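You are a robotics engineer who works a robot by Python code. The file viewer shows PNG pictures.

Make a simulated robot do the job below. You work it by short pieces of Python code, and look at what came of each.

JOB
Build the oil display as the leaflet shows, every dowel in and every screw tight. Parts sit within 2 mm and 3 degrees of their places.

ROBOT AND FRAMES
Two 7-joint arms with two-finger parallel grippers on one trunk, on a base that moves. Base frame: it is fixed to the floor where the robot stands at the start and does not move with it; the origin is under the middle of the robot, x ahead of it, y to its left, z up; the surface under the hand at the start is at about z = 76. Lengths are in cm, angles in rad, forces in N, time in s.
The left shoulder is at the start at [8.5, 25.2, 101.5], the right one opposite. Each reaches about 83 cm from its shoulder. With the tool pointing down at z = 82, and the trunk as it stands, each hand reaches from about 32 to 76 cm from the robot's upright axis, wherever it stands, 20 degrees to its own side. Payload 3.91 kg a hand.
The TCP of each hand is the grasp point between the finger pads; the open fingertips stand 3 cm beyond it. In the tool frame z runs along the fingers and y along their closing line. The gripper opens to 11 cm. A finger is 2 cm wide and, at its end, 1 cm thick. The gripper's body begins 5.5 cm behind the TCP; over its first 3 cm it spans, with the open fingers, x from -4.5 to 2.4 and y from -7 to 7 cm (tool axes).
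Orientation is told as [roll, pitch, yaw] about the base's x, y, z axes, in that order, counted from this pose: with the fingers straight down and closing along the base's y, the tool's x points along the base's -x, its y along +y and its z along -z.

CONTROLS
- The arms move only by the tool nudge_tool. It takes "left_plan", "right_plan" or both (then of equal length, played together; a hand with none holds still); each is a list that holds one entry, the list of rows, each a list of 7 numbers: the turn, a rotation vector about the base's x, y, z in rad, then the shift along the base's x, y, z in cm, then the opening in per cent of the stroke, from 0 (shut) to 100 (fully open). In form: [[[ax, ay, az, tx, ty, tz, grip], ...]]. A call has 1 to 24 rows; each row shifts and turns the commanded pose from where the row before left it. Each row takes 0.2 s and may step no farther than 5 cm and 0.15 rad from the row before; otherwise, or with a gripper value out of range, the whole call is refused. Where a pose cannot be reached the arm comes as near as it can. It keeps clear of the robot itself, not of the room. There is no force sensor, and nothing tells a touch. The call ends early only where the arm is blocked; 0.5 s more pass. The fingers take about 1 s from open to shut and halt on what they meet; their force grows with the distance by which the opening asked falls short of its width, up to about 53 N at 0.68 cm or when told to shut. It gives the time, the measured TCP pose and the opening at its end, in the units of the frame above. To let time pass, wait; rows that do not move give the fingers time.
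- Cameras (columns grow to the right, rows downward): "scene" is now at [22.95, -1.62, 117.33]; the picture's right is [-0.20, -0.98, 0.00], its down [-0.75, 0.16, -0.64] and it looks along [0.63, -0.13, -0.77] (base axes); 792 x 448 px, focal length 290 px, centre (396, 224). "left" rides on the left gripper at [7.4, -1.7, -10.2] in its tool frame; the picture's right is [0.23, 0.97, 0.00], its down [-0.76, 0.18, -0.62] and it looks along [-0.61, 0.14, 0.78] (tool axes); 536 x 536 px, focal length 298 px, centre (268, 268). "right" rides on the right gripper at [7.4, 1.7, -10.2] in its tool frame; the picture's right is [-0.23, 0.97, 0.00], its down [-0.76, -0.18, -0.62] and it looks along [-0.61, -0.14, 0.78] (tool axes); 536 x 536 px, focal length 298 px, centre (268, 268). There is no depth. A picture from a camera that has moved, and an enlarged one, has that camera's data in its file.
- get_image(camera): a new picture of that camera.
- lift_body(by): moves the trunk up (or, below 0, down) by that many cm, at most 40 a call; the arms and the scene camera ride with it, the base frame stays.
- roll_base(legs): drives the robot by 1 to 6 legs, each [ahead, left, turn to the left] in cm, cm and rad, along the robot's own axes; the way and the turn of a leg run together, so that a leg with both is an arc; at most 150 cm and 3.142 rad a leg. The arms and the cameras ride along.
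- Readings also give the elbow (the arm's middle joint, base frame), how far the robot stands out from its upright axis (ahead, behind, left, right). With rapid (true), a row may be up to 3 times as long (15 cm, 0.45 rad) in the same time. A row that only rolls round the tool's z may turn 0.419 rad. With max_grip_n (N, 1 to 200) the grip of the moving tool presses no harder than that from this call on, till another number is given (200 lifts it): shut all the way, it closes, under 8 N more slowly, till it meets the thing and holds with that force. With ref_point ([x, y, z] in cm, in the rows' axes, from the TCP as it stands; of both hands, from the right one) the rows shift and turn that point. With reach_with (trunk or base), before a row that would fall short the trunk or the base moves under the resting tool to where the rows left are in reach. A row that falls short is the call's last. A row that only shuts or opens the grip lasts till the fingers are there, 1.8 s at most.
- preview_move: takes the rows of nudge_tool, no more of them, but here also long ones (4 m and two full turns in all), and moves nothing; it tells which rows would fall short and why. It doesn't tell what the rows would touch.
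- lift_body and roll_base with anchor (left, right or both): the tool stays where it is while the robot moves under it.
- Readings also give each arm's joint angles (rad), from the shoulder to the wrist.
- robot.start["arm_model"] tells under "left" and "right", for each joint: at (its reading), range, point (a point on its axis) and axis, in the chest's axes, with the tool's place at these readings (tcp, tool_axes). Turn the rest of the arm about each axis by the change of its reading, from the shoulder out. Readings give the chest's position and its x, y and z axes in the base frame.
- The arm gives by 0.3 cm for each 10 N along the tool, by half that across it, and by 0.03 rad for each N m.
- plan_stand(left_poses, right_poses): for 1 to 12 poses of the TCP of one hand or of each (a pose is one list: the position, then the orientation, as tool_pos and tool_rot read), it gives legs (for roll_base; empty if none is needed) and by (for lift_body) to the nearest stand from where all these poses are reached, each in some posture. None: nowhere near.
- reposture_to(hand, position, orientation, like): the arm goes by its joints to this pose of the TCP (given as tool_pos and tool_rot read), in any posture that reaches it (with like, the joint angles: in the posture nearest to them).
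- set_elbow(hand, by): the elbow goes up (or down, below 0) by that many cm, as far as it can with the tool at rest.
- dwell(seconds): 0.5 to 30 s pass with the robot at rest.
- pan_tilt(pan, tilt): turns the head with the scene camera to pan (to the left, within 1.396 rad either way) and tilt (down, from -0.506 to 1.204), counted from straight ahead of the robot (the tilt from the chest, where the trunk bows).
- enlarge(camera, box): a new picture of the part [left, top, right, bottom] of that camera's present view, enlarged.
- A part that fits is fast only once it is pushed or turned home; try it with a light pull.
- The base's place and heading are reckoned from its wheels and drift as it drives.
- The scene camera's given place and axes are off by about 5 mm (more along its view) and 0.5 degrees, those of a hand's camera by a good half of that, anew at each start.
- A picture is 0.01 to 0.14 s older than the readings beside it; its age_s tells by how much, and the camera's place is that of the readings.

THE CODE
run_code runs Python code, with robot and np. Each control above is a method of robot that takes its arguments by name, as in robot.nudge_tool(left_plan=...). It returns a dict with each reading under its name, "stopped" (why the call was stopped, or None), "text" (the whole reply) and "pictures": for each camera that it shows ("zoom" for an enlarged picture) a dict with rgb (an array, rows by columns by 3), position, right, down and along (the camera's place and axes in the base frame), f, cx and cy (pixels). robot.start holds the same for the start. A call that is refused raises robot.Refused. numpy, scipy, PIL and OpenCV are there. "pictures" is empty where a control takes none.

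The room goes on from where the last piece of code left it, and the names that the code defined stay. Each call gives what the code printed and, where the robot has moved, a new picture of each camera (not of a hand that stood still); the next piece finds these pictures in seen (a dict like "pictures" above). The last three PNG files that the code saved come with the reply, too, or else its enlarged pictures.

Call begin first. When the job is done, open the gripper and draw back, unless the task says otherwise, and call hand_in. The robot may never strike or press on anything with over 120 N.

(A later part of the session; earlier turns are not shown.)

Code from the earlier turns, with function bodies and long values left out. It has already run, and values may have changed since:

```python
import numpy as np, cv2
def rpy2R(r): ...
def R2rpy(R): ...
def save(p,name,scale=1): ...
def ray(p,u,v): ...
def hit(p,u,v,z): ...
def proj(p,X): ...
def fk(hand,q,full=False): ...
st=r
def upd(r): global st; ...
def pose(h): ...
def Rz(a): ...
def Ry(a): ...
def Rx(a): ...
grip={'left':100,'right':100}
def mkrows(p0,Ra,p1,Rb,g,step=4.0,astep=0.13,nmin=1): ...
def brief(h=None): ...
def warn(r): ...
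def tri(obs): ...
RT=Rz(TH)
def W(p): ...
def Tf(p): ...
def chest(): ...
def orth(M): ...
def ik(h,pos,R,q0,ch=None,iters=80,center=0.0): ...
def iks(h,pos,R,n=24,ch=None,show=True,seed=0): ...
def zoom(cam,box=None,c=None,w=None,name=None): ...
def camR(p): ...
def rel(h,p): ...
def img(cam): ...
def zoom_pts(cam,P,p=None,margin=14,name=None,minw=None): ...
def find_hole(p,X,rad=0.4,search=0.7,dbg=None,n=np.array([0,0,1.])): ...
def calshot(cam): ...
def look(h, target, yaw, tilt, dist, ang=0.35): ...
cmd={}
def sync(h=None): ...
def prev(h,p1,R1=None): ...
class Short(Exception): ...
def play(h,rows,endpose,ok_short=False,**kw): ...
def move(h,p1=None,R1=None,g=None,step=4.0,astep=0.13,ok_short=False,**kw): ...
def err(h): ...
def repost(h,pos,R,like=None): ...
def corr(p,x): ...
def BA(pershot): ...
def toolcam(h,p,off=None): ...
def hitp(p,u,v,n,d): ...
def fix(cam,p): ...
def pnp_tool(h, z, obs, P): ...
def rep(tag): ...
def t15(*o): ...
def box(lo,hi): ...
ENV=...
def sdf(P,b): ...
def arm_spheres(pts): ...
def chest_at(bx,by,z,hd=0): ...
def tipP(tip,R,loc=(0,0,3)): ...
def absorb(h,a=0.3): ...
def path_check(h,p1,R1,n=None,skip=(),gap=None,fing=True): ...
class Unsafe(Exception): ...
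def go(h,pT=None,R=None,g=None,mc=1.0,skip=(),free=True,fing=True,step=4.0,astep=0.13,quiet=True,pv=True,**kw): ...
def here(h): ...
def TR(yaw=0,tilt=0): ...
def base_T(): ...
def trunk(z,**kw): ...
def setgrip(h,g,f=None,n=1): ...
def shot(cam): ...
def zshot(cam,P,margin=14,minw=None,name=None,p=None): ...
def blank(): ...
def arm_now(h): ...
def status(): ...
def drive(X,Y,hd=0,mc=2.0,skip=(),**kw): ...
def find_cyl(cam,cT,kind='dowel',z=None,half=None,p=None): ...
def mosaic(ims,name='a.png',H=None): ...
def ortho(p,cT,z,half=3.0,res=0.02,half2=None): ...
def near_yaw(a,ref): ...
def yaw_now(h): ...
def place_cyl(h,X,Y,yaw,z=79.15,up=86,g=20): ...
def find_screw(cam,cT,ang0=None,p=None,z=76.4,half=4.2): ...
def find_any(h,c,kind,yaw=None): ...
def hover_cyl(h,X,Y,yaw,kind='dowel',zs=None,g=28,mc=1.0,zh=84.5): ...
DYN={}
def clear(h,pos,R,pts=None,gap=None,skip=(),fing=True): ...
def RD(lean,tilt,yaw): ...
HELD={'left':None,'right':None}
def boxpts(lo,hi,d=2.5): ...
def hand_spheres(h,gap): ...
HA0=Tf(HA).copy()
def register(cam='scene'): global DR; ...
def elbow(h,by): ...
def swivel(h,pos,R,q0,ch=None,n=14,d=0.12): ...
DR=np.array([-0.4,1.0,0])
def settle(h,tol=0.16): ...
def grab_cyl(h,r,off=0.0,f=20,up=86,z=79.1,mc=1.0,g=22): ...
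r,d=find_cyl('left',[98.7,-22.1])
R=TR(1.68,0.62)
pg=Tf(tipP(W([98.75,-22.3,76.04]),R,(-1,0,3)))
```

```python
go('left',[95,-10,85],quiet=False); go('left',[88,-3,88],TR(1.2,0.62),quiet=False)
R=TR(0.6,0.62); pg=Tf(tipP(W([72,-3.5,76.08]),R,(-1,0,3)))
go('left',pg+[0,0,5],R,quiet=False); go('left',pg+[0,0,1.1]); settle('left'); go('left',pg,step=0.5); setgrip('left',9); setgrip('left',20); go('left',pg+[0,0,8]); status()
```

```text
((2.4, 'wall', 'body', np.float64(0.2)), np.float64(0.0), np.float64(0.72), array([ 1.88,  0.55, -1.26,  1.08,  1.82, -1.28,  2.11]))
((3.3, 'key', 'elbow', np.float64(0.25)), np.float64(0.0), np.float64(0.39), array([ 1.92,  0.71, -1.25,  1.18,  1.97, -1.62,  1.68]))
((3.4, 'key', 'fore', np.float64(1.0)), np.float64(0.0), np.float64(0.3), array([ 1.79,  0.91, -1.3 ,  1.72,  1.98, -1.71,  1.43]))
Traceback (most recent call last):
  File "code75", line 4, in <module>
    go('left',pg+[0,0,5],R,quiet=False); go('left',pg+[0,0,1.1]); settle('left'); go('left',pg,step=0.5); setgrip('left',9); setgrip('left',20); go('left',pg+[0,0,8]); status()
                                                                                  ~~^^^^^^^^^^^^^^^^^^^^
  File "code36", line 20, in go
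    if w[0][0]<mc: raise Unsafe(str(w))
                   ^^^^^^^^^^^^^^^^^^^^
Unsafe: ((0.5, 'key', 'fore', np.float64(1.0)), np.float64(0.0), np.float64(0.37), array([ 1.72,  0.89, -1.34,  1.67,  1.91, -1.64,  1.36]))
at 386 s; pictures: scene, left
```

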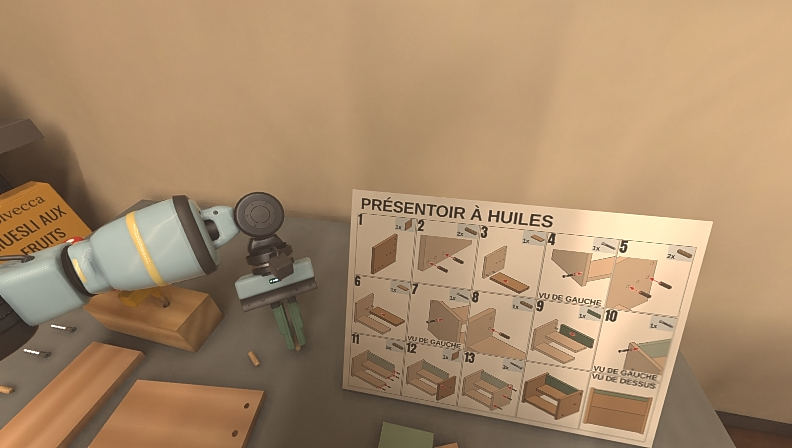

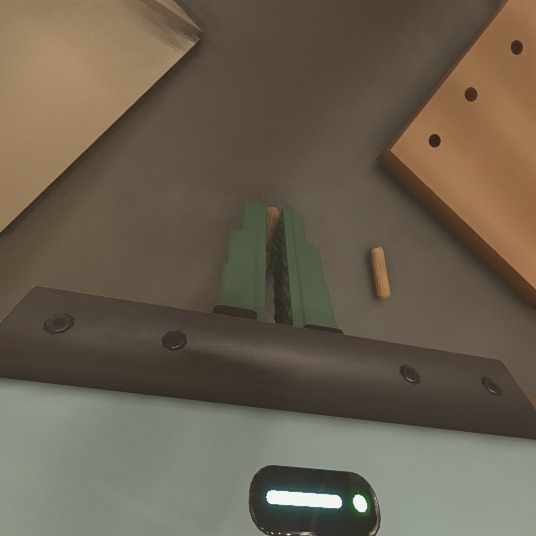

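```python
elbow('left',9)
go('left',pg+[0,0,1.1]); settle('left'); go('left',pg,step=0.5); setgrip('left',9); setgrip('left',20); go('left',pg+[0,0,8]); status()
go('left',[86,-2,88],TR(1.3,0.7),quiet=False); go('left',[94,-14,86],TR(1.7,0.85),g=100,quiet=False); status()
Lp=shot('left')
```

```text
elbow [ 59.7  22.  106.2] (array([ 0.09, -0.07,  0.17]), array([-0.003, -0.001,  0.002]))
left [72.55 -2.99 87.11] rpy [-0.    0.62  0.6 ] gap 2.23 q [2.302, 0.916, -1.922, 1.74, 2.255, -1.48, 1.3] elb [ 59.  23. 109.] [(6.0, 'leaf', 'body'), (9.2, 'key', 'fore')]
right [ 61.38 -59.4   97.97] rpy [ 0.   -0.01  0.  ] gap 4.44 q [1.634, 1.264, -0.585, 2.431, 1.871, -2.004, 1.164] elb [ 48. -84. 103.] [(11.7, 'gusset2', 'finger'), (13.0, 'leaf', 'finger')]
((7.0, 'leaf', 'finger', np.float64(0.2)), np.float64(0.0), np.float64(0.44), array([ 2.25,  0.82, -1.89,  1.31,  2.43, -1.29,  1.58]))
((4.9, 'wall', 'finger', np.float64(1.0)), np.float64(0.0), np.float64(0.34), array([ 2.14,  0.59, -1.86,  1.19,  2.53, -0.87,  1.87]))
left [ 94.05 -13.98  85.92] rpy [0.   0.85 1.7 ] gap 10.98 q [2.117, 0.588, -1.806, 1.18, 2.473, -0.895, 1.895] elb [ 66.  14. 105.] [(4.8, 'wall', 'finger'), (6.8, 'foot', 'finger')]
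right [ 61.39 -59.4   97.99] rpy [ 0.   -0.01  0.  ] gap 4.44 q [1.634, 1.262, -0.581, 2.431, 1.871, -2.005, 1.166] elb [ 48. -84. 103.] [(11.7, 'gusset2', 'finger'), (13.0, 'leaf', 'finger')]
at 395 s; pictures: scene, left
```

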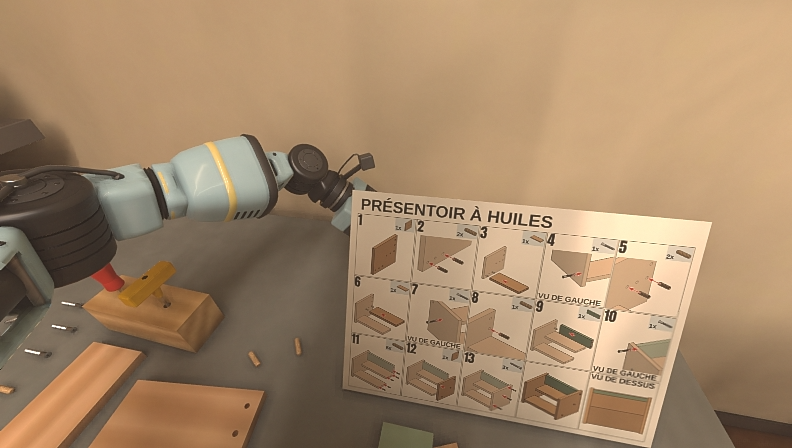

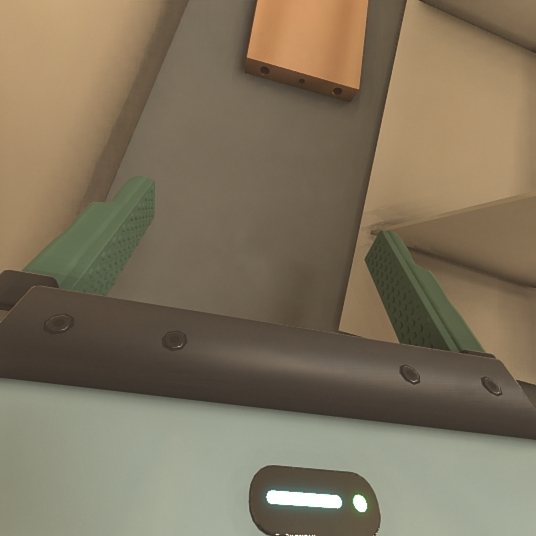

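```python
c1,c2=Tf(hit(Lp,246,58,77.6)),Tf(hit(Lp,359,89,77.6)); print(c1,c2,np.linalg.norm(c1-c2)); ce=(c1+c2)/2; a=np.arctan2(*(c1-c2)[[1,0]])+np.pi/2; print(ce,a)
ax=np.array([np.cos(a),np.sin(a),0])
for t in(0.9,1.0,1.1):
    R=TR(a,t); p=tipP(W([*(ce-ax*0.9)[:2],76.25]),R,(-1,0,3)); q,e,m,pts=ik('left',p,R,st['left_joint angles'])
    print(t,q.round(2),round(e,2),Tf(pts[3]).round(0),clear('left',p,R,pts,gap=11)[:4],prev('left',p,R))
```

```text
[ 99.304 -30.952  77.6  ] [ 89.796 -32.342  77.6  ] 9.60959585419738
[ 94.55  -31.647  77.6  ] 1.715963282478417
0.9 [ 1.96  0.2  -1.8   0.94  2.46 -0.68  1.93] 0.0 [ 69.   2. 100.] [(-1.0, 'leaf', 'fore'), (1.9, 'foot', 'finger'), (2.8, 'table', 'body'), (3.0, 'gusset', 'body')] every row is in reach
1.0 [ 1.89  0.23 -1.71  0.94  2.52 -0.68  1.82] 0.0 [68.  3. 98.] [(0.2, 'leaf', 'fore'), (1.3, 'foot', 'body'), (1.9, 'table', 'body'), (2.5, 'gusset', 'body')] every row is in reach
1.1 [ 1.82  0.25 -1.63  0.93  2.57 -0.69  1.7 ] 0.0 [68.  3. 96.] [(0.4, 'foot', 'body'), (1.0, 'table', 'body'), (1.3, 'leaf', 'fore'), (1.9, 'gusset', 'body')] every row is in reach
at 395 s; pictures: scene
```

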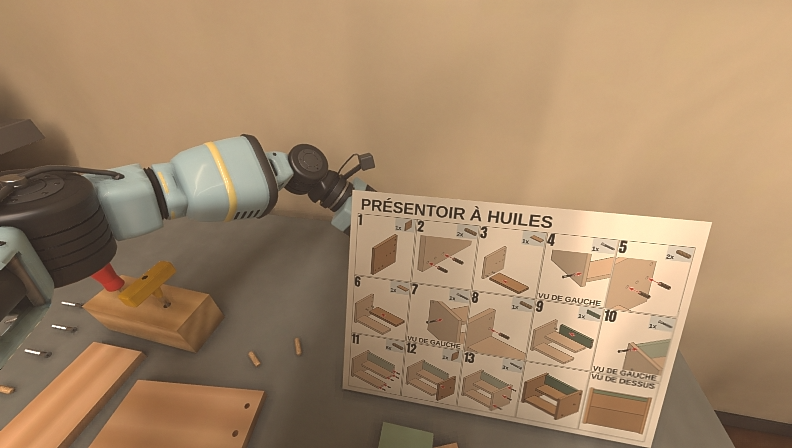

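```python
R=TR(1.62,1.08); pg=Tf(tipP(W([*(ce-ax*0.35)[:2],76.35]),R,(-1,0,3)))
for q,e,m,pts in swivel('left',W(pg),R,st['left_joint angles'],n=6): print(q.round(2),Tf(pts[3]).round(0),clear('left',W(pg),R,pts,gap=11)[:4])
go('left',pg+[0,7,2.5],R,quiet=False); status()
```

```text
[ 1.67  0.17 -1.18  0.79  2.09 -0.98  1.77] [67.  1. 93.] [(1.0, 'foot', 'body'), (1.3, 'table', 'body'), (1.7, 'leaf', 'fore'), (2.8, 'gusset', 'body')]
[ 1.7   0.18 -1.26  0.79  2.18 -0.95  1.75] [67.  1. 93.] [(1.0, 'foot', 'body'), (1.3, 'table', 'body'), (1.7, 'leaf', 'fore'), (2.8, 'gusset', 'body')]
[ 1.72  0.19 -1.33  0.79  2.26 -0.93  1.73] [67.  1. 94.] [(1.0, 'foot', 'body'), (1.3, 'table', 'body'), (1.7, 'leaf', 'fore'), (2.8, 'gusset', 'body')]
[ 1.75  0.19 -1.41  0.79  2.34 -0.91  1.71] [67.  2. 95.] [(1.0, 'foot', 'body'), (1.3, 'table', 'body'), (1.7, 'leaf', 'fore'), (2.8, 'gusset', 'body')]
[ 1.78  0.2  -1.48  0.79  2.43 -0.89  1.68] [68.  2. 95.] [(1.0, 'foot', 'body'), (1.3, 'table', 'body'), (1.7, 'leaf', 'fore'), (2.8, 'gusset', 'body')]
[ 1.81  0.2  -1.55  0.79  2.51 -0.87  1.65] [68.  2. 96.] [(1.0, 'foot', 'body'), (1.3, 'table', 'body'), (1.7, 'leaf', 'fore'), (2.8, 'gusset', 'body')]
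[ 1.83  0.2  -1.62  0.79  2.6  -0.85  1.62] [68.  2. 97.] [(1.0, 'foot', 'body'), (1.3, 'table', 'body'), (1.6, 'leaf', 'fore'), (2.8, 'gusset', 'body')]
[ 1.86  0.19 -1.69  0.79  2.68 -0.84  1.58] [68.  2. 97.] [(1.0, 'foot', 'body'), (1.3, 'table', 'body'), (1.6, 'leaf', 'fore'), (2.8, 'gusset', 'body')]
[ 1.89  0.19 -1.76  0.79  2.77 -0.83  1.55] [68.  1. 98.] [(1.0, 'foot', 'body'), (1.3, 'table', 'body'), (1.5, 'leaf', 'fore'), (2.8, 'gusset', 'body')]
((2.9, 'foot', 'finger', np.float64(1.0)), np.float64(0.0), np.float64(0.25), array([ 1.88,  0.38, -1.63,  0.94,  2.61, -0.9 ,  1.62]))
left [ 94.3  -22.77  81.23] rpy [-0.01  1.08  1.61] gap 10.98 q [1.803, 0.38, -1.447, 0.946, 2.414, -0.948, 1.707] elb [67.  8. 96.] [(2.8, 'foot', 'finger'), (3.8, 'key', 'elbow')]
right [ 61.38 -59.4   97.99] rpy [ 0.   -0.01  0.  ] gap 4.44 q [1.637, 1.26, -0.581, 2.431, 1.874, -2.009, 1.168] elb [ 48. -84. 103.] [(11.7, 'gusset2', 'finger'), (13.0, 'leaf', 'finger')]
at 396 s; pictures: scene, left
```

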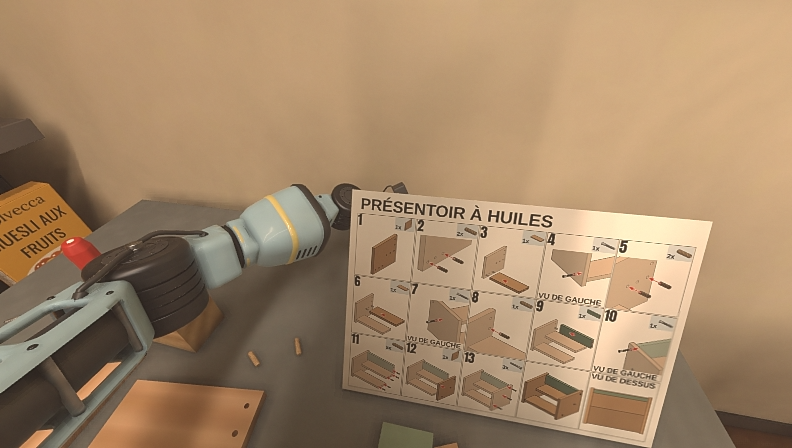

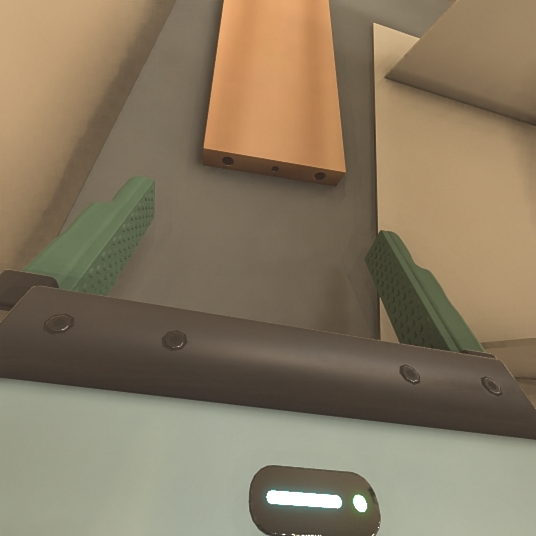

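```python
R=TR(1.635,1.08); pg=Tf(tipP(W([*(ce-ax*0.5)[:2],76.4]),R,(-1,0,3)))
go('left',pg+[0,3,0.6],R,quiet=False,step=1.5); settle('left'); go('left',pg,step=0.8,quiet=False,mc=0.8); print(err('left')); status()
print(setgrip('left',0,f=40),err('left'))
go('left',pg+[0,8,0.1],step=1.2,mc=0.8,free=False); print(st['left_finger_gap']); status()
```

```text
((1.5, 'foot', 'body', np.float64(1.0)), np.float64(0.0), np.float64(0.46), array([ 1.78,  0.28, -1.46,  0.87,  2.4 , -0.89,  1.7 ]))
((1.0, 'foot', 'body', np.float64(1.0)), np.float64(0.0), np.float64(0.48), array([ 1.77,  0.2 , -1.45,  0.8 ,  2.38, -0.88,  1.71]))
(array([0.03, 0.1 , 0.04]), array([ 0.001, -0.001, -0.   ]))
left [ 94.52 -29.83  78.76] rpy [-0.01  1.08  1.63] gap 10.98 q [1.766, 0.202, -1.438, 0.813, 2.367, -0.878, 1.716] elb [67.  2. 95.] [(1.1, 'foot', 'body'), (1.4, 'table', 'body')]
right [ 61.38 -59.4   97.99] rpy [ 0.   -0.01  0.  ] gap 4.44 q [1.637, 1.26, -0.581, 2.431, 1.874, -2.009, 1.168] elb [ 48. -84. 103.] [(11.7, 'gusset2', 'finger'), (13.0, 'leaf', 'finger')]
9.55 (array([0.04, 0.11, 0.05]), array([ 0.002, -0.   ,  0.003]))
9.54
left [ 94.46 -21.8   78.76] rpy [-0.    1.08  1.63] gap 9.54 q [1.751, 0.374, -1.414, 0.901, 2.396, -0.955, 1.662] elb [66.  7. 95.] [(1.4, 'table', 'body'), (1.6, 'foot', 'body')]
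right [ 61.37 -59.4   97.98] rpy [ 0.   -0.01  0.  ] gap 4.44 q [1.635, 1.262, -0.581, 2.431, 1.873, -2.007, 1.166] elb [ 48. -84. 103.] [(11.7, 'gusset2', 'finger'), (13.0, 'leaf', 'finger')]
at 401 s; pictures: scene, left
```

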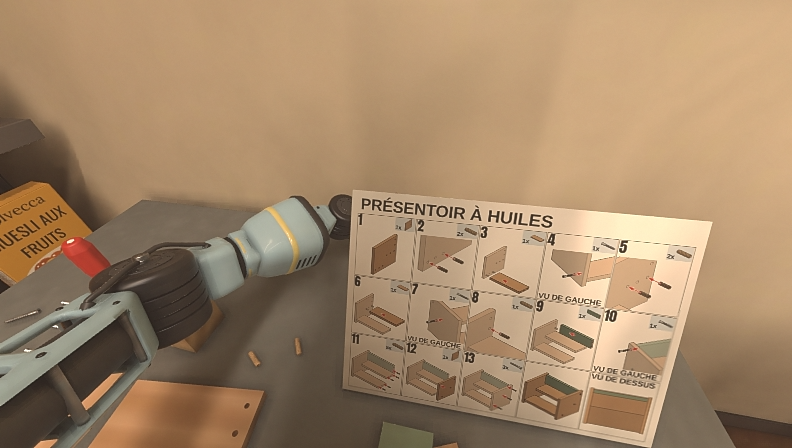

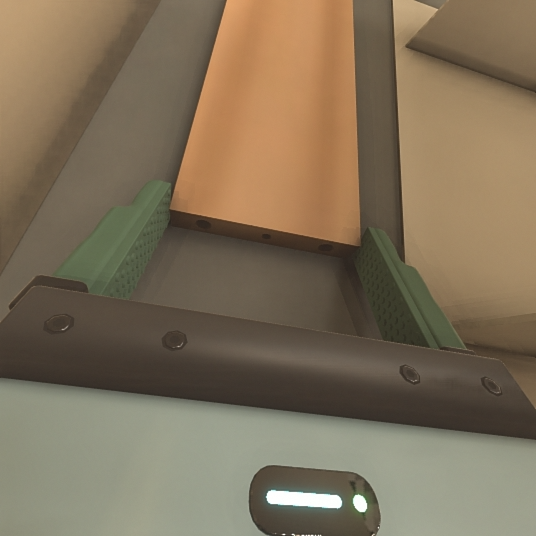

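```python
setgrip('left',100); Lp=shot('left')
c1,c2=Tf(hit(Lp,170,210,77.6)),Tf(hit(Lp,359,246,77.6)); ce=(c1+c2)/2; a=np.arctan2(*(c1-c2)[[1,0]])+np.pi/2; print(ce,a); ax=np.array([np.cos(a),np.sin(a),0])
R=TR(a,0.72); pg=Tf(tipP(W([*(ce-ax*1.0)[:2],76.3]),R,(-1,0,3)))
go('left',pg+[0,0,0.5],R,quiet=False,mc=0.8); elbow('left',5); go('left',pg); print(setgrip('left',0,f=40))
go('left',pg+[0,7,0.05],TR(1.6,0.72),step=1.5,quiet=False,free=False); status()
go('left',pg+[0,15,0.05],TR(1.57,0.72),step=1.5,quiet=False,free=False); status()
```

```text
[ 94.66 -24.02  77.6 ] 1.650392932768618
((1.9, 'foot', 'finger', np.float64(0.33)), np.float64(0.0), np.float64(0.68), array([ 1.97,  0.3 , -1.68,  0.96,  2.18, -0.92,  2.04]))
elbow [ 69.3   3.3 105.6] (array([ 0.02, -0.06, -0.07]), array([-0.003,  0.004, -0.002]))
9.58
((2.6, 'foot', 'finger', np.float64(0.67)), np.float64(0.0), np.float64(0.16), array([ 2.15,  0.37, -2.11,  0.98,  2.7 , -0.89,  1.69]))
left [ 94.55 -16.67  79.37] rpy [0.   0.72 1.6 ] gap 9.57 q [2.049, 0.407, -1.868, 0.967, 2.436, -0.958, 1.803] elb [ 68.   9. 103.] [(2.5, 'foot', 'finger'), (4.5, 'gusset', 'finger')]
right [ 61.38 -59.41  97.98] rpy [ 0.   -0.01  0.  ] gap 4.44 q [1.637, 1.26, -0.579, 2.431, 1.874, -2.009, 1.168] elb [ 48. -84. 103.] [(11.7, 'gusset2', 'finger'), (13.0, 'leaf', 'finger')]
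((2.6, 'foot', 'finger', np.float64(0.33)), np.float64(0.0), np.float64(0.4), array([ 2.03,  0.52, -1.84,  0.91,  2.46, -1.09,  1.65]))
left [94.62 -8.77 79.26] rpy [0.   0.72 1.57] gap 9.57 q [2.019, 0.524, -1.806, 0.92, 2.424, -1.1, 1.669] elb [ 66.  12. 102.] [(3.1, 'foot', 'finger'), (4.4, 'table', 'body')]
right [ 61.38 -59.4   97.98] rpy [ 0.   -0.01  0.  ] gap 4.44 q [1.637, 1.26, -0.579, 2.431, 1.874, -2.009, 1.168] elb [ 48. -84. 103.] [(11.7, 'gusset2', 'finger'), (13.0, 'leaf', 'finger')]
at 409 s; pictures: scene, left
```

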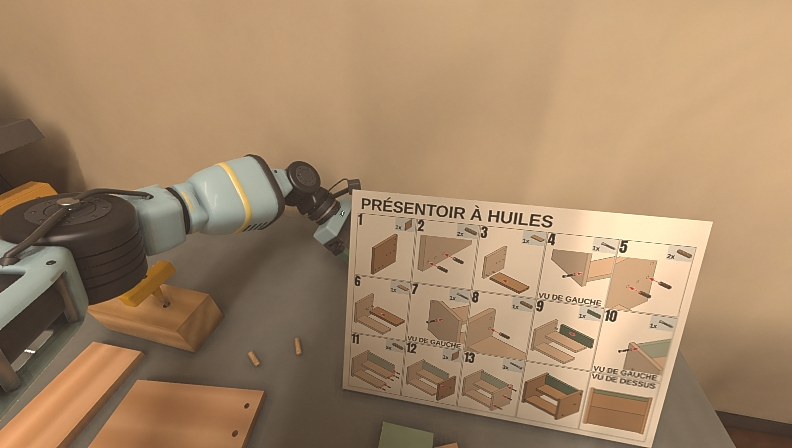

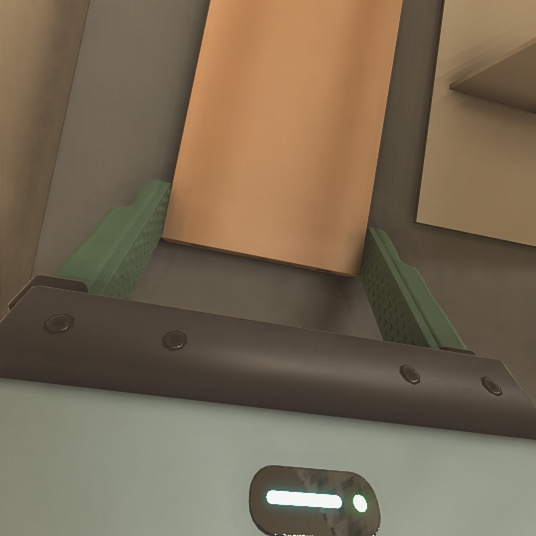

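```python
setgrip('left',100)
R=TR(1.57,0.25); pg=Tf(tipP(W([94.6,-10.3,76.3]),R,(-1,0,3)))
go('left',pg+[0,0,0.4],R,quiet=False); go('left',pg); print(setgrip('left',0,f=40))
go('left',pg+[-0.7,11,0.05],step=1.5,quiet=False,free=False); status()
go('left',pg+[-1.4,22,0.05],step=1.5,quiet=False,free=False); status()
setgrip('left',100); go('left',[93.2,4,86],TR(1.57),quiet=False)
Lp=shot('left')
```

```text
((2.1, 'foot', 'finger', np.float64(0.75)), np.float64(0.0), np.float64(0.49), array([ 2.22,  0.36, -2.08,  1.  ,  2.15, -1.1 ,  2.03]))
9.6
((4.2, 'foot', 'finger', np.float64(0.25)), np.float64(0.0), np.float64(0.46), array([ 2.25,  0.56, -2.1 ,  1.04,  2.16, -1.13,  1.86]))
left [93.8   0.51 79.57] rpy [0.   0.25 1.57] gap 9.59 q [2.224, 0.567, -2.077, 1.033, 2.14, -1.14, 1.866] elb [ 66.  14. 108.] [(5.5, 'wall', 'finger'), (7.8, 'table', 'body')]
right [ 61.38 -59.39  97.99] rpy [ 0.   -0.01  0.  ] gap 4.44 q [1.637, 1.26, -0.579, 2.431, 1.874, -2.009, 1.168] elb [ 48. -83. 103.] [(11.7, 'gusset2', 'finger'), (13.0, 'leaf', 'finger')]
((5.6, 'wall', 'finger', np.float64(0.25)), np.float64(0.0), np.float64(0.5), array([ 2.19,  0.69, -2.06,  0.89,  2.17, -1.23,  1.62]))
left [93.16 11.36 79.48] rpy [0.   0.25 1.57] gap 9.59 q [2.183, 0.695, -2.042, 0.897, 2.15, -1.234, 1.628] elb [ 64.  17. 107.] [(5.7, 'red', 'fore'), (5.8, 'key', 'fore')]
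right [ 61.38 -59.4   97.99] rpy [ 0.   -0.01  0.  ] gap 4.44 q [1.632, 1.262, -0.581, 2.431, 1.871, -2.005, 1.164] elb [ 48. -84. 103.] [(11.7, 'gusset2', 'finger'), (13.0, 'leaf', 'finger')]
((5.4, 'wall', 'finger', np.float64(0.25)), np.float64(0.0), np.float64(0.4), array([ 2.4 ,  0.57, -2.16,  1.13,  1.98, -1.28,  2.  ]))
at 419 s; pictures: scene, left
```

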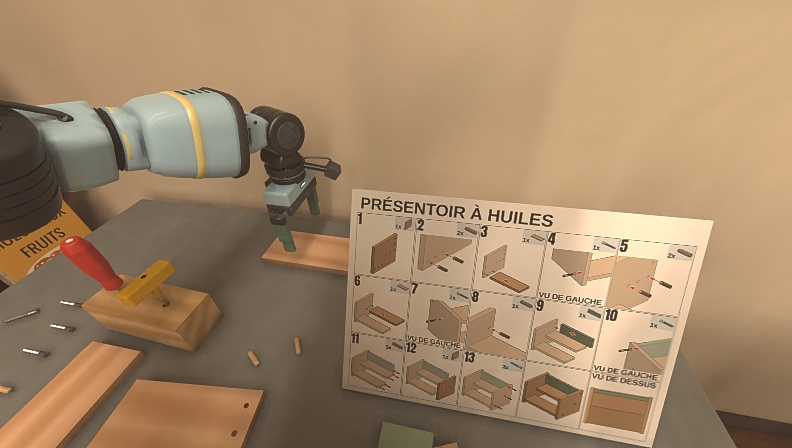

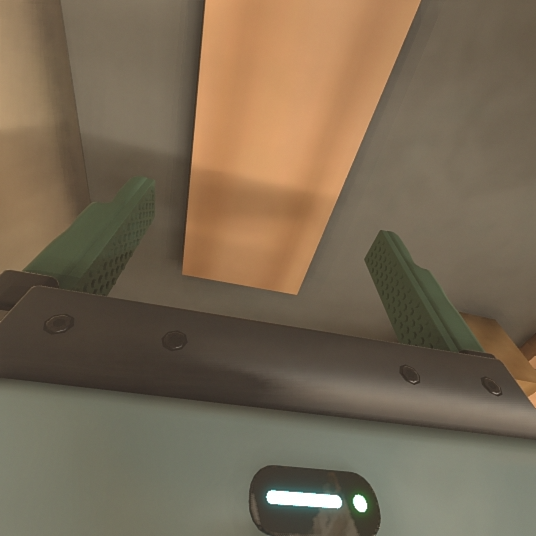

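```python
C=np.array([Tf(hit(Lp,u,v,77.6)) for u,v in[(183,274),(297,294),(206,0),(420,0)]]); print(C.round(2))
ce=(C[0]+C[1])/2; ax=(C[0]-C[2])/np.linalg.norm(C[0]-C[2])+(C[1]-C[3])/np.linalg.norm(C[1]-C[3]); ax/=np.linalg.norm(ax); a=np.arctan2(ax[1],ax[0]); c=ce-ax*12; print(c,a)
go('left',[c[0],c[1],82],TR(a),quiet=False); settle('left'); go('left',[c[0],c[1],79.3],step=1.5); print(setgrip('left',0,f=35))
HELD['left']=boxpts([-12,-4.8,1.7],[12,4.8,3.3])
go('left',[c[0],c[1]+3,85],step=2,skip=('table',)); go('left',[91,5,101]); go('left',[76,6,102],TR(0.5),quiet=False)
drive(11,0); go('left',[54,26,102],TR(0)); upd(robot.pan_tilt(pan=0.45,tilt=0.85)); register()
go('left',[53.8+DR[0],25.3+DR[1],86]); blank()
```

```text
[[98.04 13.12 77.6 ]
 [88.49 13.07 77.6 ]
 [98.07 -3.75 77.6 ]
 [88.47 -6.09 77.6 ]]
[93.268  1.091 77.6  ] 1.5709788130791749
((5.3, 'wall', 'finger', np.float64(1.0)), np.float64(0.0), np.float64(0.45), array([ 2.31,  0.53, -2.12,  1.13,  1.92, -1.24,  2.07]))
9.59
((5.7, 'leaf', 'held', np.float64(0.5)), np.float64(0.0), np.float64(0.18), array([ 2.78,  1.04, -1.97,  1.86,  1.93, -1.65,  1.27]))
base [10.6    0.277  0.009]
DR [-0.18  0.6   0.  ] 8 [0.07 0.07 0.  ]
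at 433 s; pictures: scene, right, left, a.png
```

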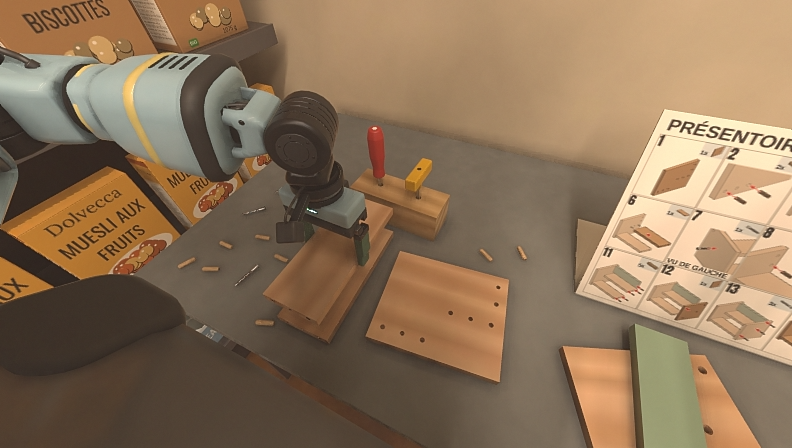

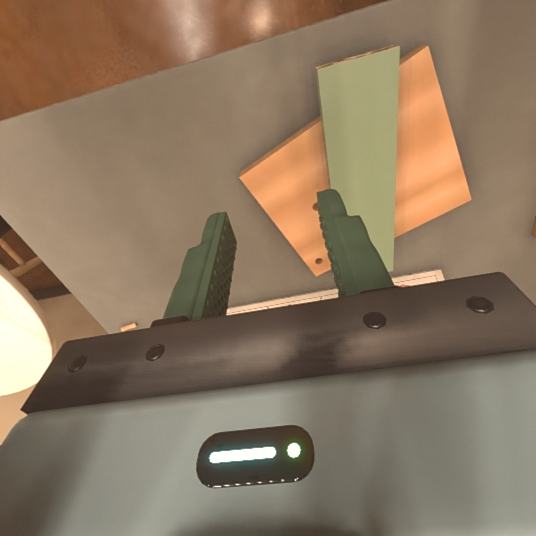

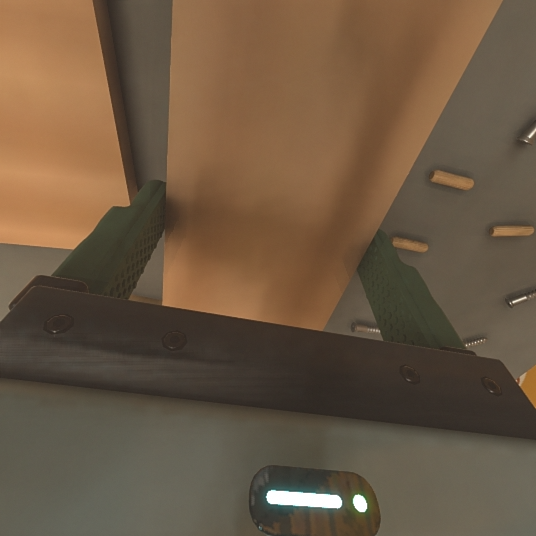

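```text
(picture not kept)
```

```python
X,Y=53.8+DR[0],25.3+DR[1]
go('left',[X,Y,82],skip=('stack',)); go('left',[X,Y,80.88],skip=('stack','table'),step=0.5,free=False); print(err('left'))
setgrip('left',100); HELD['left']=None; go('left',[X,Y,92],skip=('stack',)); ENV['stack']=box([41.8,20.5,76],[65.8,30.1,79.2])
go('left',[48,24,101],g=28)
drive(18,-12); upd(robot.pan_tilt(pan=-0.5,tilt=0.8))
r,d=find_cyl('scene',[67.6+DR[0],-62.3+DR[1]]); print(r); yw=near_yaw(r['ang'],1.57)
go('right',[60,-58,95],TR(yw),g=28,quiet=False)
r,d=hover_cyl('right',*r['c'][:2],yw,zs=90); status(); mosaic([d])
```

```text
(array([-0.08, -0.08,  0.11]), array([-0.003,  0.001,  0.002]))
base [ 18.179 -11.736  -0.005]
{'c': array([ 68.305, -61.71 ,  76.4  ]), 'ang': 1.7730358497964949, 'L': np.float64(3.47), 'w': np.float64(0.88)}
((10.4, 'gusset2', 'body', np.float64(1.0)), np.float64(0.0), np.float64(0.07), array([ 1.44,  1.36, -0.55,  1.95,  1.57, -1.94, -1.26]))
{'c': array([ 68.33, -61.29,  76.4 ]), 'ang': np.float64(1.77), 'L': np.float64(3.21), 'w': np.float64(0.8), 'yaw': np.float64(1.77)}
left [ 55.27  11.33 101.18] rpy [ 0.    0.   -0.01] gap 3.11 q [2.641, 1.009, -1.651, 2.269, 2.002, -1.669, 1.262] elb [ 44.  40. 116.] [(14.6, 'key', 'finger'), (18.4, 'red', 'body')]
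right [ 68.29 -61.78  84.44] rpy [0.   0.   1.77] gap 3.06 q [1.503, 1.194, -0.824, 1.585, 1.347, -1.723, -1.485] elb [ 38. -67.  99.] [(1.6, 'leaf', 'body'), (7.1, 'foot', 'finger')]
at 446 s; pictures: scene, right, left, a.png
```

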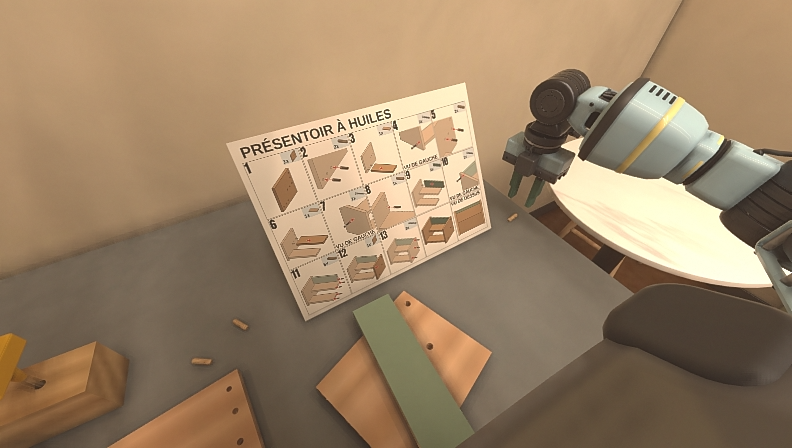

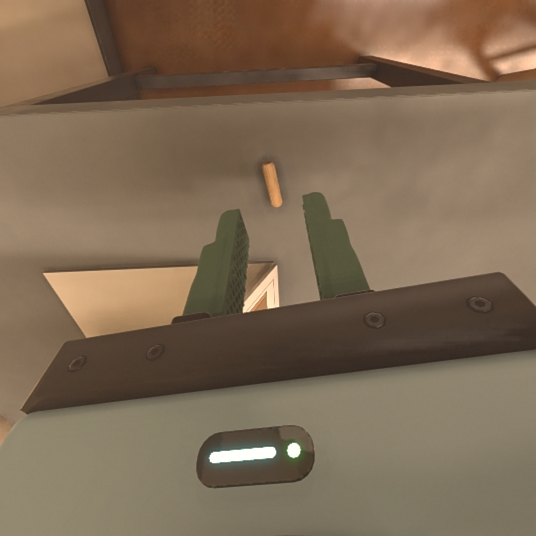

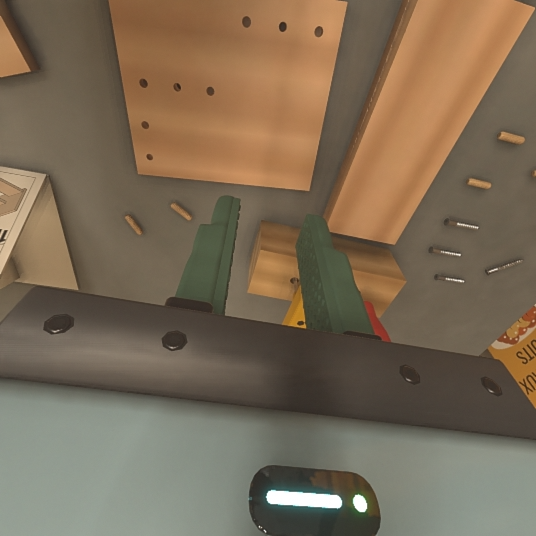

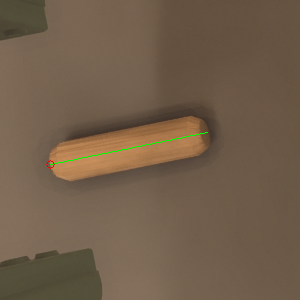

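```python
p=shot('right'); print('leaf corner',Tf(hit(p,277,263,76)),Tf(hit(p,44,272,76.2)),'table edge',Tf(hit(p,270,100,76)))
grab_cyl('right',r,off=-0.6,up=84,mc=0.8)
go('right',[58,-60,86],mc=0.8); place_cyl('right',57,-46,1.57,up=88)
go('right',[52,-40,98],TR(0.3)); drive(8,2); upd(robot.pan_tilt(pan=0.1,tilt=0.85)); register(); status(); blank()
```

```text
leaf corner [ 68.106 -54.504  76.   ] [ 87.414 -54.267  76.2  ] table edge [ 68.381 -66.247  76.   ]
gap 0.64 0.64
base [7.813 1.799 0.003]
DR [-0.16  0.64  0.  ] 8 [0.08 0.07 0.  ]
left [ 44.66  25.5  101.25] rpy [ 0. -0. -0.] gap 3.11 q [2.644, 1.009, -1.648, 2.267, 2.005, -1.67, 1.262] elb [ 33.  54. 116.] [(9.4, 'rack', 'elbow'), (19.0, 'stack', 'finger')]
right [ 41.73 -25.86  98.04] rpy [-0.  -0.   0.3] gap 2.19 q [2.014, 1.154, -1.0, 2.407, 1.89, -1.909, 0.993] elb [ 31. -53. 106.] [(15.8, 'rail', 'finger'), (17.4, 'B', 'finger')]
at 463 s; pictures: scene, right, left, a.png
```

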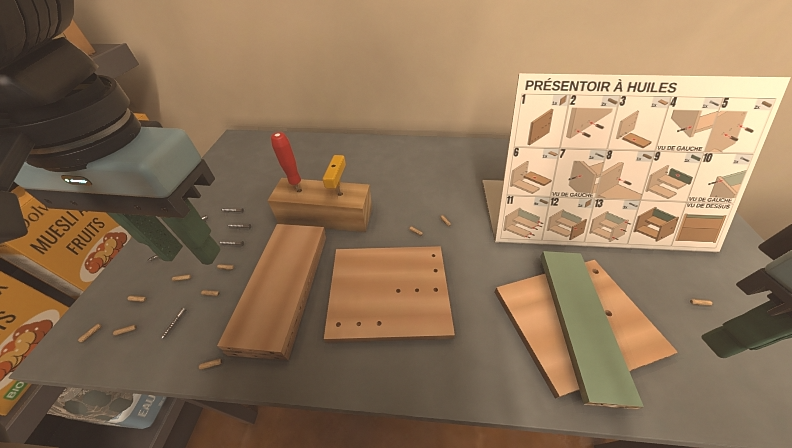

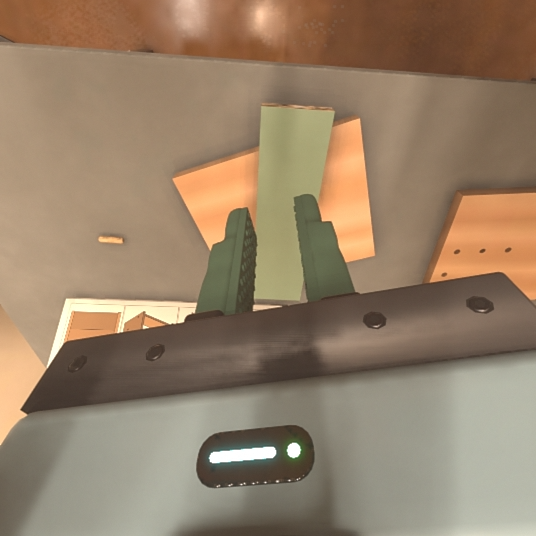

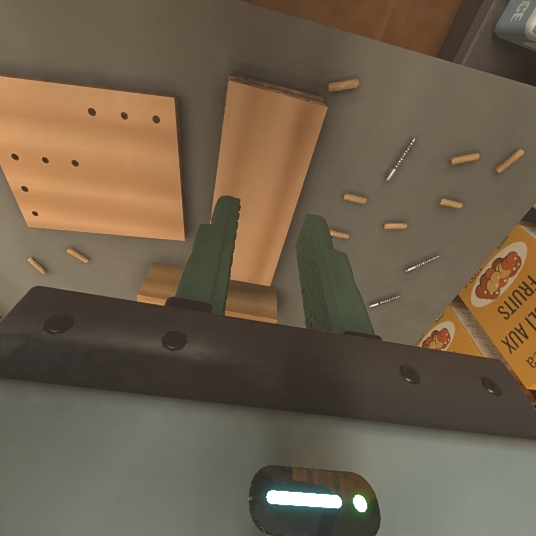

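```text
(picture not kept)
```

```python
zoom('scene',[200,215,460,365],name='a.png'); zoom('scene',[480,240,700,420],name='b.png'); zoom('left',[170,60,340,230],name='c.png')
```

```text
at 463 s; pictures: a.png, b.png, c.png
```

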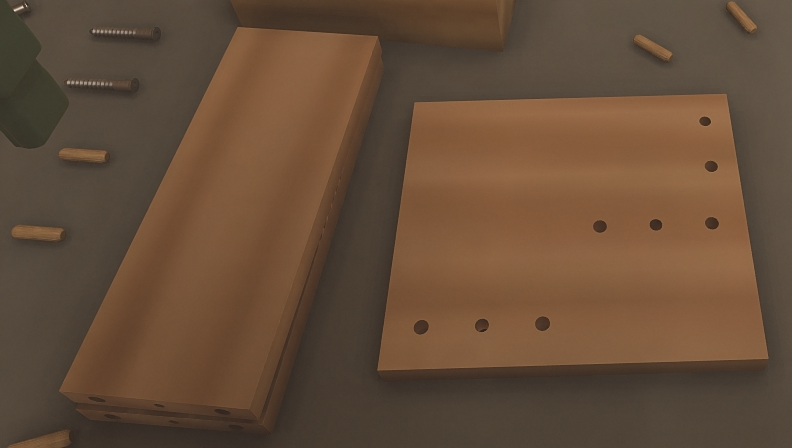

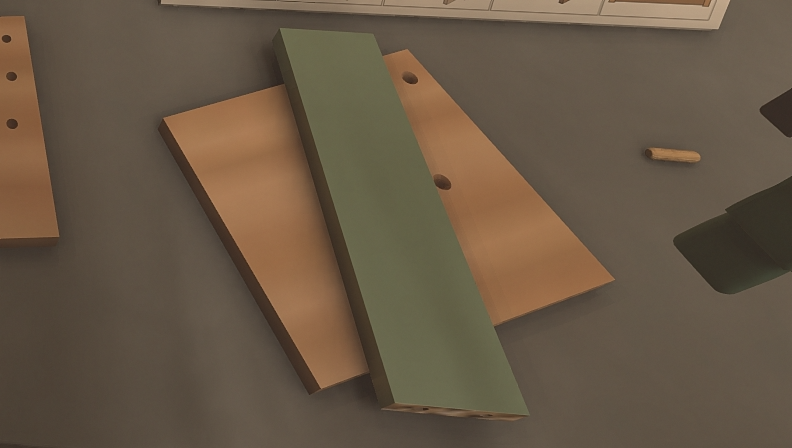

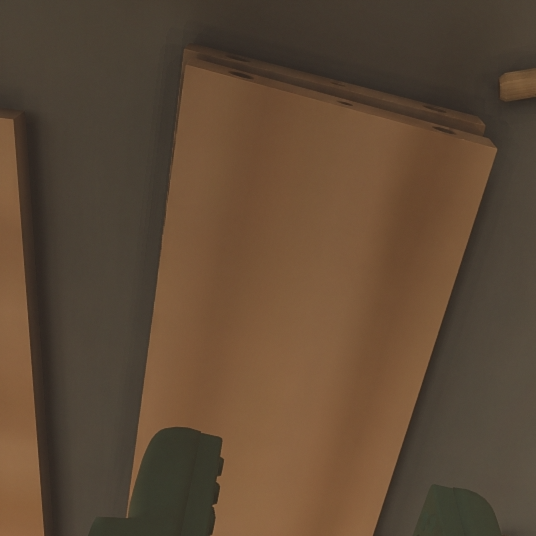

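```python
u0=HA0[2]-HA0[0]+HA0[5]-HA0[3]; u0/=np.linalg.norm(u0); v0=np.cross([0,0,1],u0)
print(np.c_[(HA0-HA0[0])@u0,(HA0-HA0[0])@v0].round(3))
REG=[np.eye(3),np.array([-0.16,0.64,0])]
def frE(P): return np.array(P,float)@REG[0].T+REG[1]
def toE(P): return (np.array(P,float)-REG[1])@REG[0]
def fit2d(A,B):
    a=A[:,:2]-A[:,:2].mean(0); b=B[:,:2]-B[:,:2].mean(0)
    th=np.arctan2((a[:,0]*b[:,1]-a[:,1]*b[:,0]).sum(),(a*b).sum()); R=Rz(th); t=B.mean(0)-R@A.mean(0); return th,R,t,np.abs(A@R.T+t-B)[:,:2].max()
def clear(h,pos,R,pts=None,gap=None,skip=(),fing=True):
    if gap is None: gap=grip[h]*0.11
    S,N=hand_spheres(h,gap); S[:,:3]=pos+S[:,:3]@R.T
    if pts is not None:
        S2,N2=arm_spheres(pts); S=np.r_[S,S2];N=N+N2
    N=np.array(N); P=Tf(S[:,:3]); PE=toE(P); out=[]
    for k,b in list(ENV.items())+list(DYN.items()):
        if k in skip: continue
        d=sdf(PE if k in ENV else P,b)-S[:,3]
        if not fing or k=='table' or ('f'+k) in skip: d=np.where(N=='finger',99,d)
        if ('h'+k) in skip or 'held' in skip: d=np.where(N=='held',99,d)
        i=d.argmin(); out.append((round(float(d[i]),1),k,str(N[i])))
    return sorted(out)
def register(cam='scene'):
    P=frE(HA0)@RT.T; z=zshot(cam,P,margin=20); I=[];Q=[]
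    for i,X in enumerate(P):
        f=find_hole(z,X,search=1.3)
        if f is not None: I.append(i); Q.append(Tf(hit(z,*f[0],77.62)))
    th,R,t,e=fit2d(HA0[I],np.array(Q)); t[2]=0; REG[:]=[R,t]; print('reg',len(I),round(th,4),(frE(HA0[3])-HA0[3]).round(2),round(e,3))
register()
z=zshot('scene',frE(HA0)@RT.T,margin=30,name='a.png')
HO=np.array([52,4,100.])
for yw,el in((1.57,0),(1.1,0),(1.1,0.4)):
    RG=TR(yw,el); D=RG[:,0]
    RR=np.c_[RG[:,1]*-1,RG[:,2]*0,-D]; RR[:,1]=np.cross(RR[:,2],RR[:,0])
    pG=tipP(W(HO),RG,(0,0,2.7)); pR=tipP(W(HO)+D*1.3,RR,(0,0,3))
    print(yw,el,Tf(RR.T).round(2).tolist())
    for h,p,R in(('left',pG,RG),('right',pR,RR)):
        print(' ',h,path_check(h,p,R),prev(h,p,R)[:60])
```

```text
[[ 0.     0.   ]
 [ 3.21   0.003]
 [ 6.417  0.   ]
 [ 9.627  5.615]
 [12.832  5.616]
 [16.043  5.614]
 [16.445  9.427]
 [16.444 12.733]]
reg 8 0.0148 [-0.18  0.63  0.  ] 0.002
1.57 0 [[1.0, -0.0, 0.0], [0.0, 0.0, -1.0], [0.0, 1.0, 0.0]]
  left ((10.7, 'rack', 'elbow', np.float64(0.09)), np.float64(0.0), np.float64(0.09), array([ 2.74,  0.27, -1.82,  1.73,  2.14, -1.43,  2.91])) every row is in reach
  right ((12.2, 'gusset', 'cam', np.float64(1.0)), np.float64(8.66), np.float64(0.42), array([ 2.42,  0.8 , -2.12,  2.09,  0.86,  0.51, -0.91])) right hand would fall short: row 1 (row 1: joint 4 at its en
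1.1 0 [[0.89, -0.45, 0.0], [0.0, 0.0, -1.0], [0.45, 0.89, 0.0]]
  left ((11.3, 'rack', 'elbow', np.float64(0.12)), np.float64(0.0), np.float64(0.27), array([ 2.7 ,  0.28, -1.76,  1.73,  2.1 , -1.47,  2.47])) every row is in reach
  right ((13.0, 'rail', 'fore', np.float64(1.0)), np.float64(12.02), np.float64(0.07), array([ 1.75,  0.89, -1.4 ,  2.45, -0.05, -0.44, -0.23])) right hand would fall short: row 1 (row 1: joint 4 at its en
1.1 0.4 [[0.89, -0.45, 0.0], [-0.18, -0.35, -0.92], [0.42, 0.82, -0.39]]
  left ((11.0, 'rack', 'elbow', np.float64(0.12)), np.float64(0.0), np.float64(0.39), array([ 2.58,  0.47, -1.72,  1.75,  2.27, -1.29,  2.3 ])) every row is in reach
  right ((16.0, 'rail', 'finger', np.float64(0.06)), np.float64(4.52), np.float64(0.09), array([ 1.89,  0.79, -1.19,  2.42,  0.95, -0.83, -0.88])) right hand would fall short: row 1 (row 1: joint 4 at its en
at 463 s; pictures: scene, a.png
```

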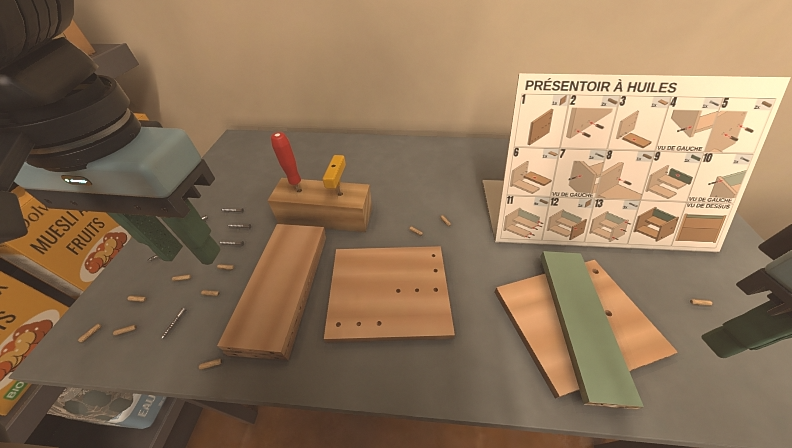

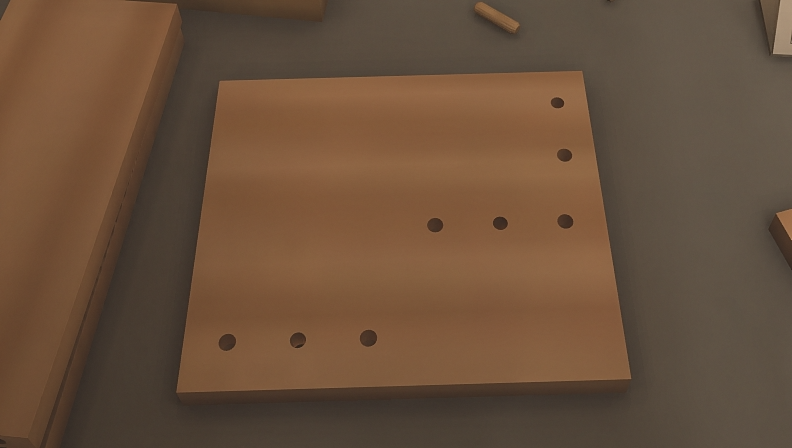

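```python
AH=np.array([[0,0],[3.2,0],[6.4,0],[9.6,5.6],[12.8,5.6],[16,5.6],[16.4,9.4],[16.4,12.7]])
GAM=0.55
RG=TR(1.57,np.pi/2); RR=TR(-1.57,GAM)
HO=np.array([58,10,96.])
pG=tipP(W(HO),RG,(1.7+1,0,2.7)); pR=tipP(W(HO-[0,0,1.2]),RR,(-0.5,0,3))
for h,p,R in(('left',pG,RG),('right',pR,RR)): print(h,Tf(p)); iks(h,p,R,n=12)
print(path_check('right',pR+[0,0,6],RR),prev('right',pR+[0,0,6],RR))
go('left',[58,12,100],TR(1.0),quiet=False)
c=frE([68.5,2,0]); r,d=hover_cyl('left',c[0],c[1],1.0,zs=92); mosaic([d]); status()
```

```text
left [58.002 12.7   93.3  ]
[ 1.09  0.58 -0.44  1.79  2.12 -1.09  2.04] marg 0.73 elbowT [32. 44. 83.] wristT [58. 32. 93.]
[ 1.05  0.51 -0.35  1.79 -1.1   1.17 -1.05] marg 0.73 elbowT [32. 43. 81.] wristT [58. 32. 93.]
[ 1.9   0.95 -1.65  1.79  0.06  0.74 -1.92] marg 0.73 elbowT [ 36.  52. 101.] wristT [58. 32. 93.]
[ 1.4   0.86 -0.96  1.79 -0.54  0.82 -1.43] marg 0.73 elbowT [34. 51. 92.] wristT [58. 32. 93.]
[ 2.3   0.85 -2.2   1.79 -2.59 -0.83  0.84] marg 0.27 elbowT [ 39.  51. 108.] wristT [58. 32. 93.]
right [58.001  8.858 97.619]
[ 2.14  0.28 -1.35  1.61 -1.43  1.26 -0.24] marg 0.68 elbowT [ 48. -30. 107.] wristT [ 58.  -1. 114.]
[ 2.32  0.3  -1.58  1.61  1.89 -1.08  2.86] marg 0.14 elbowT [ 48. -30. 112.] wristT [ 58.  -1. 114.]
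[ 2.02  0.24 -1.19  1.61  1.59 -1.39  2.92] marg 0.09 elbowT [ 48. -28. 103.] wristT [ 58.  -1. 114.]
((15.1, 'key', 'finger', np.float64(1.0)), np.float64(0.0), np.float64(0.09), array([ 2.2 ,  0.24, -1.25,  1.55,  1.76, -1.38,  2.91])) every row is in reach
((11.0, 'rack', 'elbow', np.float64(0.14)), np.float64(0.0), np.float64(0.37), array([ 2.59,  0.46, -1.79,  1.69,  1.98, -1.52,  2.17]))
{'c': array([68.44,  3.24, 76.4 ]), 'ang': np.float64(1.0), 'L': np.float64(3.23), 'w': np.float64(0.8), 'yaw': np.float64(1.0)}
left [68.05  2.87 84.45] rpy [-0. -0.  1.] gap 3.11 q [2.25, 0.044, -1.913, 1.061, 1.841, -1.34, 1.965] elb [ 48.  26. 110.] [(4.1, 'A', 'finger'), (7.8, 'key', 'body')]
right [ 41.73 -25.87  98.04] rpy [ 0.  -0.   0.3] gap 2.19 q [1.976, 1.152, -0.981, 2.41, 1.873, -1.913, 0.991] elb [ 31. -53. 106.] [(15.8, 'rail', 'finger'), (17.4, 'B', 'finger')]
at 468 s; pictures: scene, left, a.png
```

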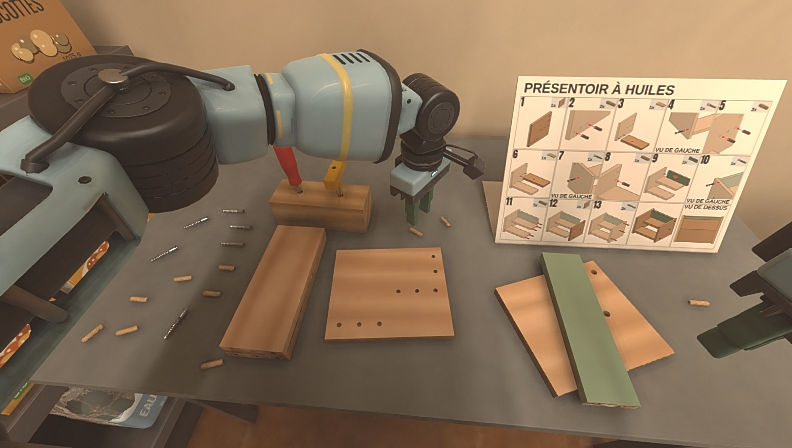

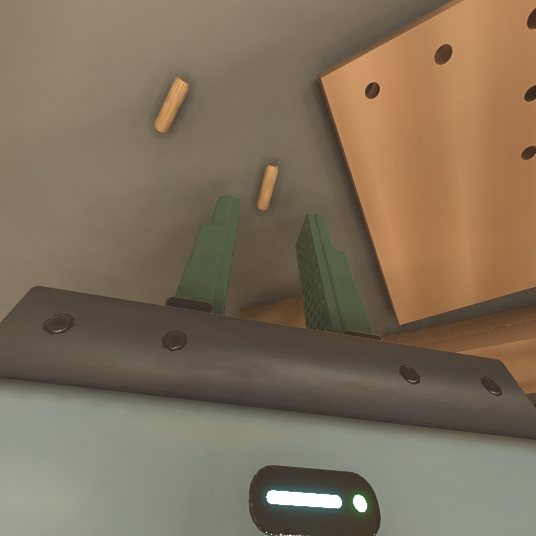

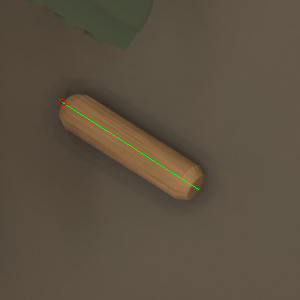

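```python
grab_cyl('left',r,off=1.2,up=86)
go('left',[58,14,98],TR(1.57,0.5),quiet=False)
print(path_check('left',pG,RG),prev('left',pG,RG))
p=W([48,-20,104]); q,e,m,pts=ik('right',p,RR,[2.14,0.28,-1.35,1.61,-1.43,1.26,-0.24],center=0.5); print(q,e,m,clear('right',p,RR,pts)[:2])
repost('right',p,RR,q)
go('left',Tf(pG),RG); status()
```

```text
gap 0.64 0.64
((6.2, 'key', 'body', np.float64(0.14)), np.float64(0.0), np.float64(0.45), array([ 2.45,  0.77, -1.73,  1.83,  2.07, -1.15,  2.55]))
((4.1, 'key', 'body', np.float64(0.88)), np.float64(0.0), np.float64(0.04), array([ 1.58,  0.92, -1.21,  1.78,  2.82, -0.76,  1.54])) every row is in reach
[ 2.2    1.165 -1.163  2.132 -1.012  1.467 -0.504] 1.8460441789282214e-14 0.3813097501278295 [(21.7, 'rail', 'finger'), (22.6, 'gusset', 'finger')]
right [40.81, -32.12, 104.12] [-0.007, 0.553, -1.843] gap 2.19 q [2.171, 1.159, -1.127, 2.135, -1.016, 1.478, -0.49] elb [16.25, -58.99, 107.75]
left [57.99 12.71 93.24] rpy [-2.79  1.56 -1.22] gap 0.64 q [1.445, 0.881, -1.042, 1.78, 2.688, -0.805, 1.634] elb [34. 51. 93.] [(4.1, 'key', 'body'), (7.4, 'red', 'wrist')]
right [ 47.87 -20.07 104.13] rpy [-0.    0.55 -1.57] gap 2.19 q [2.129, 1.157, -1.094, 2.14, -1.031, 1.482, -0.489] elb [ 31. -53. 108.] [(21.9, 'rail', 'finger'), (22.8, 'gusset', 'finger')]
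at 483 s; pictures: scene, right, left
```

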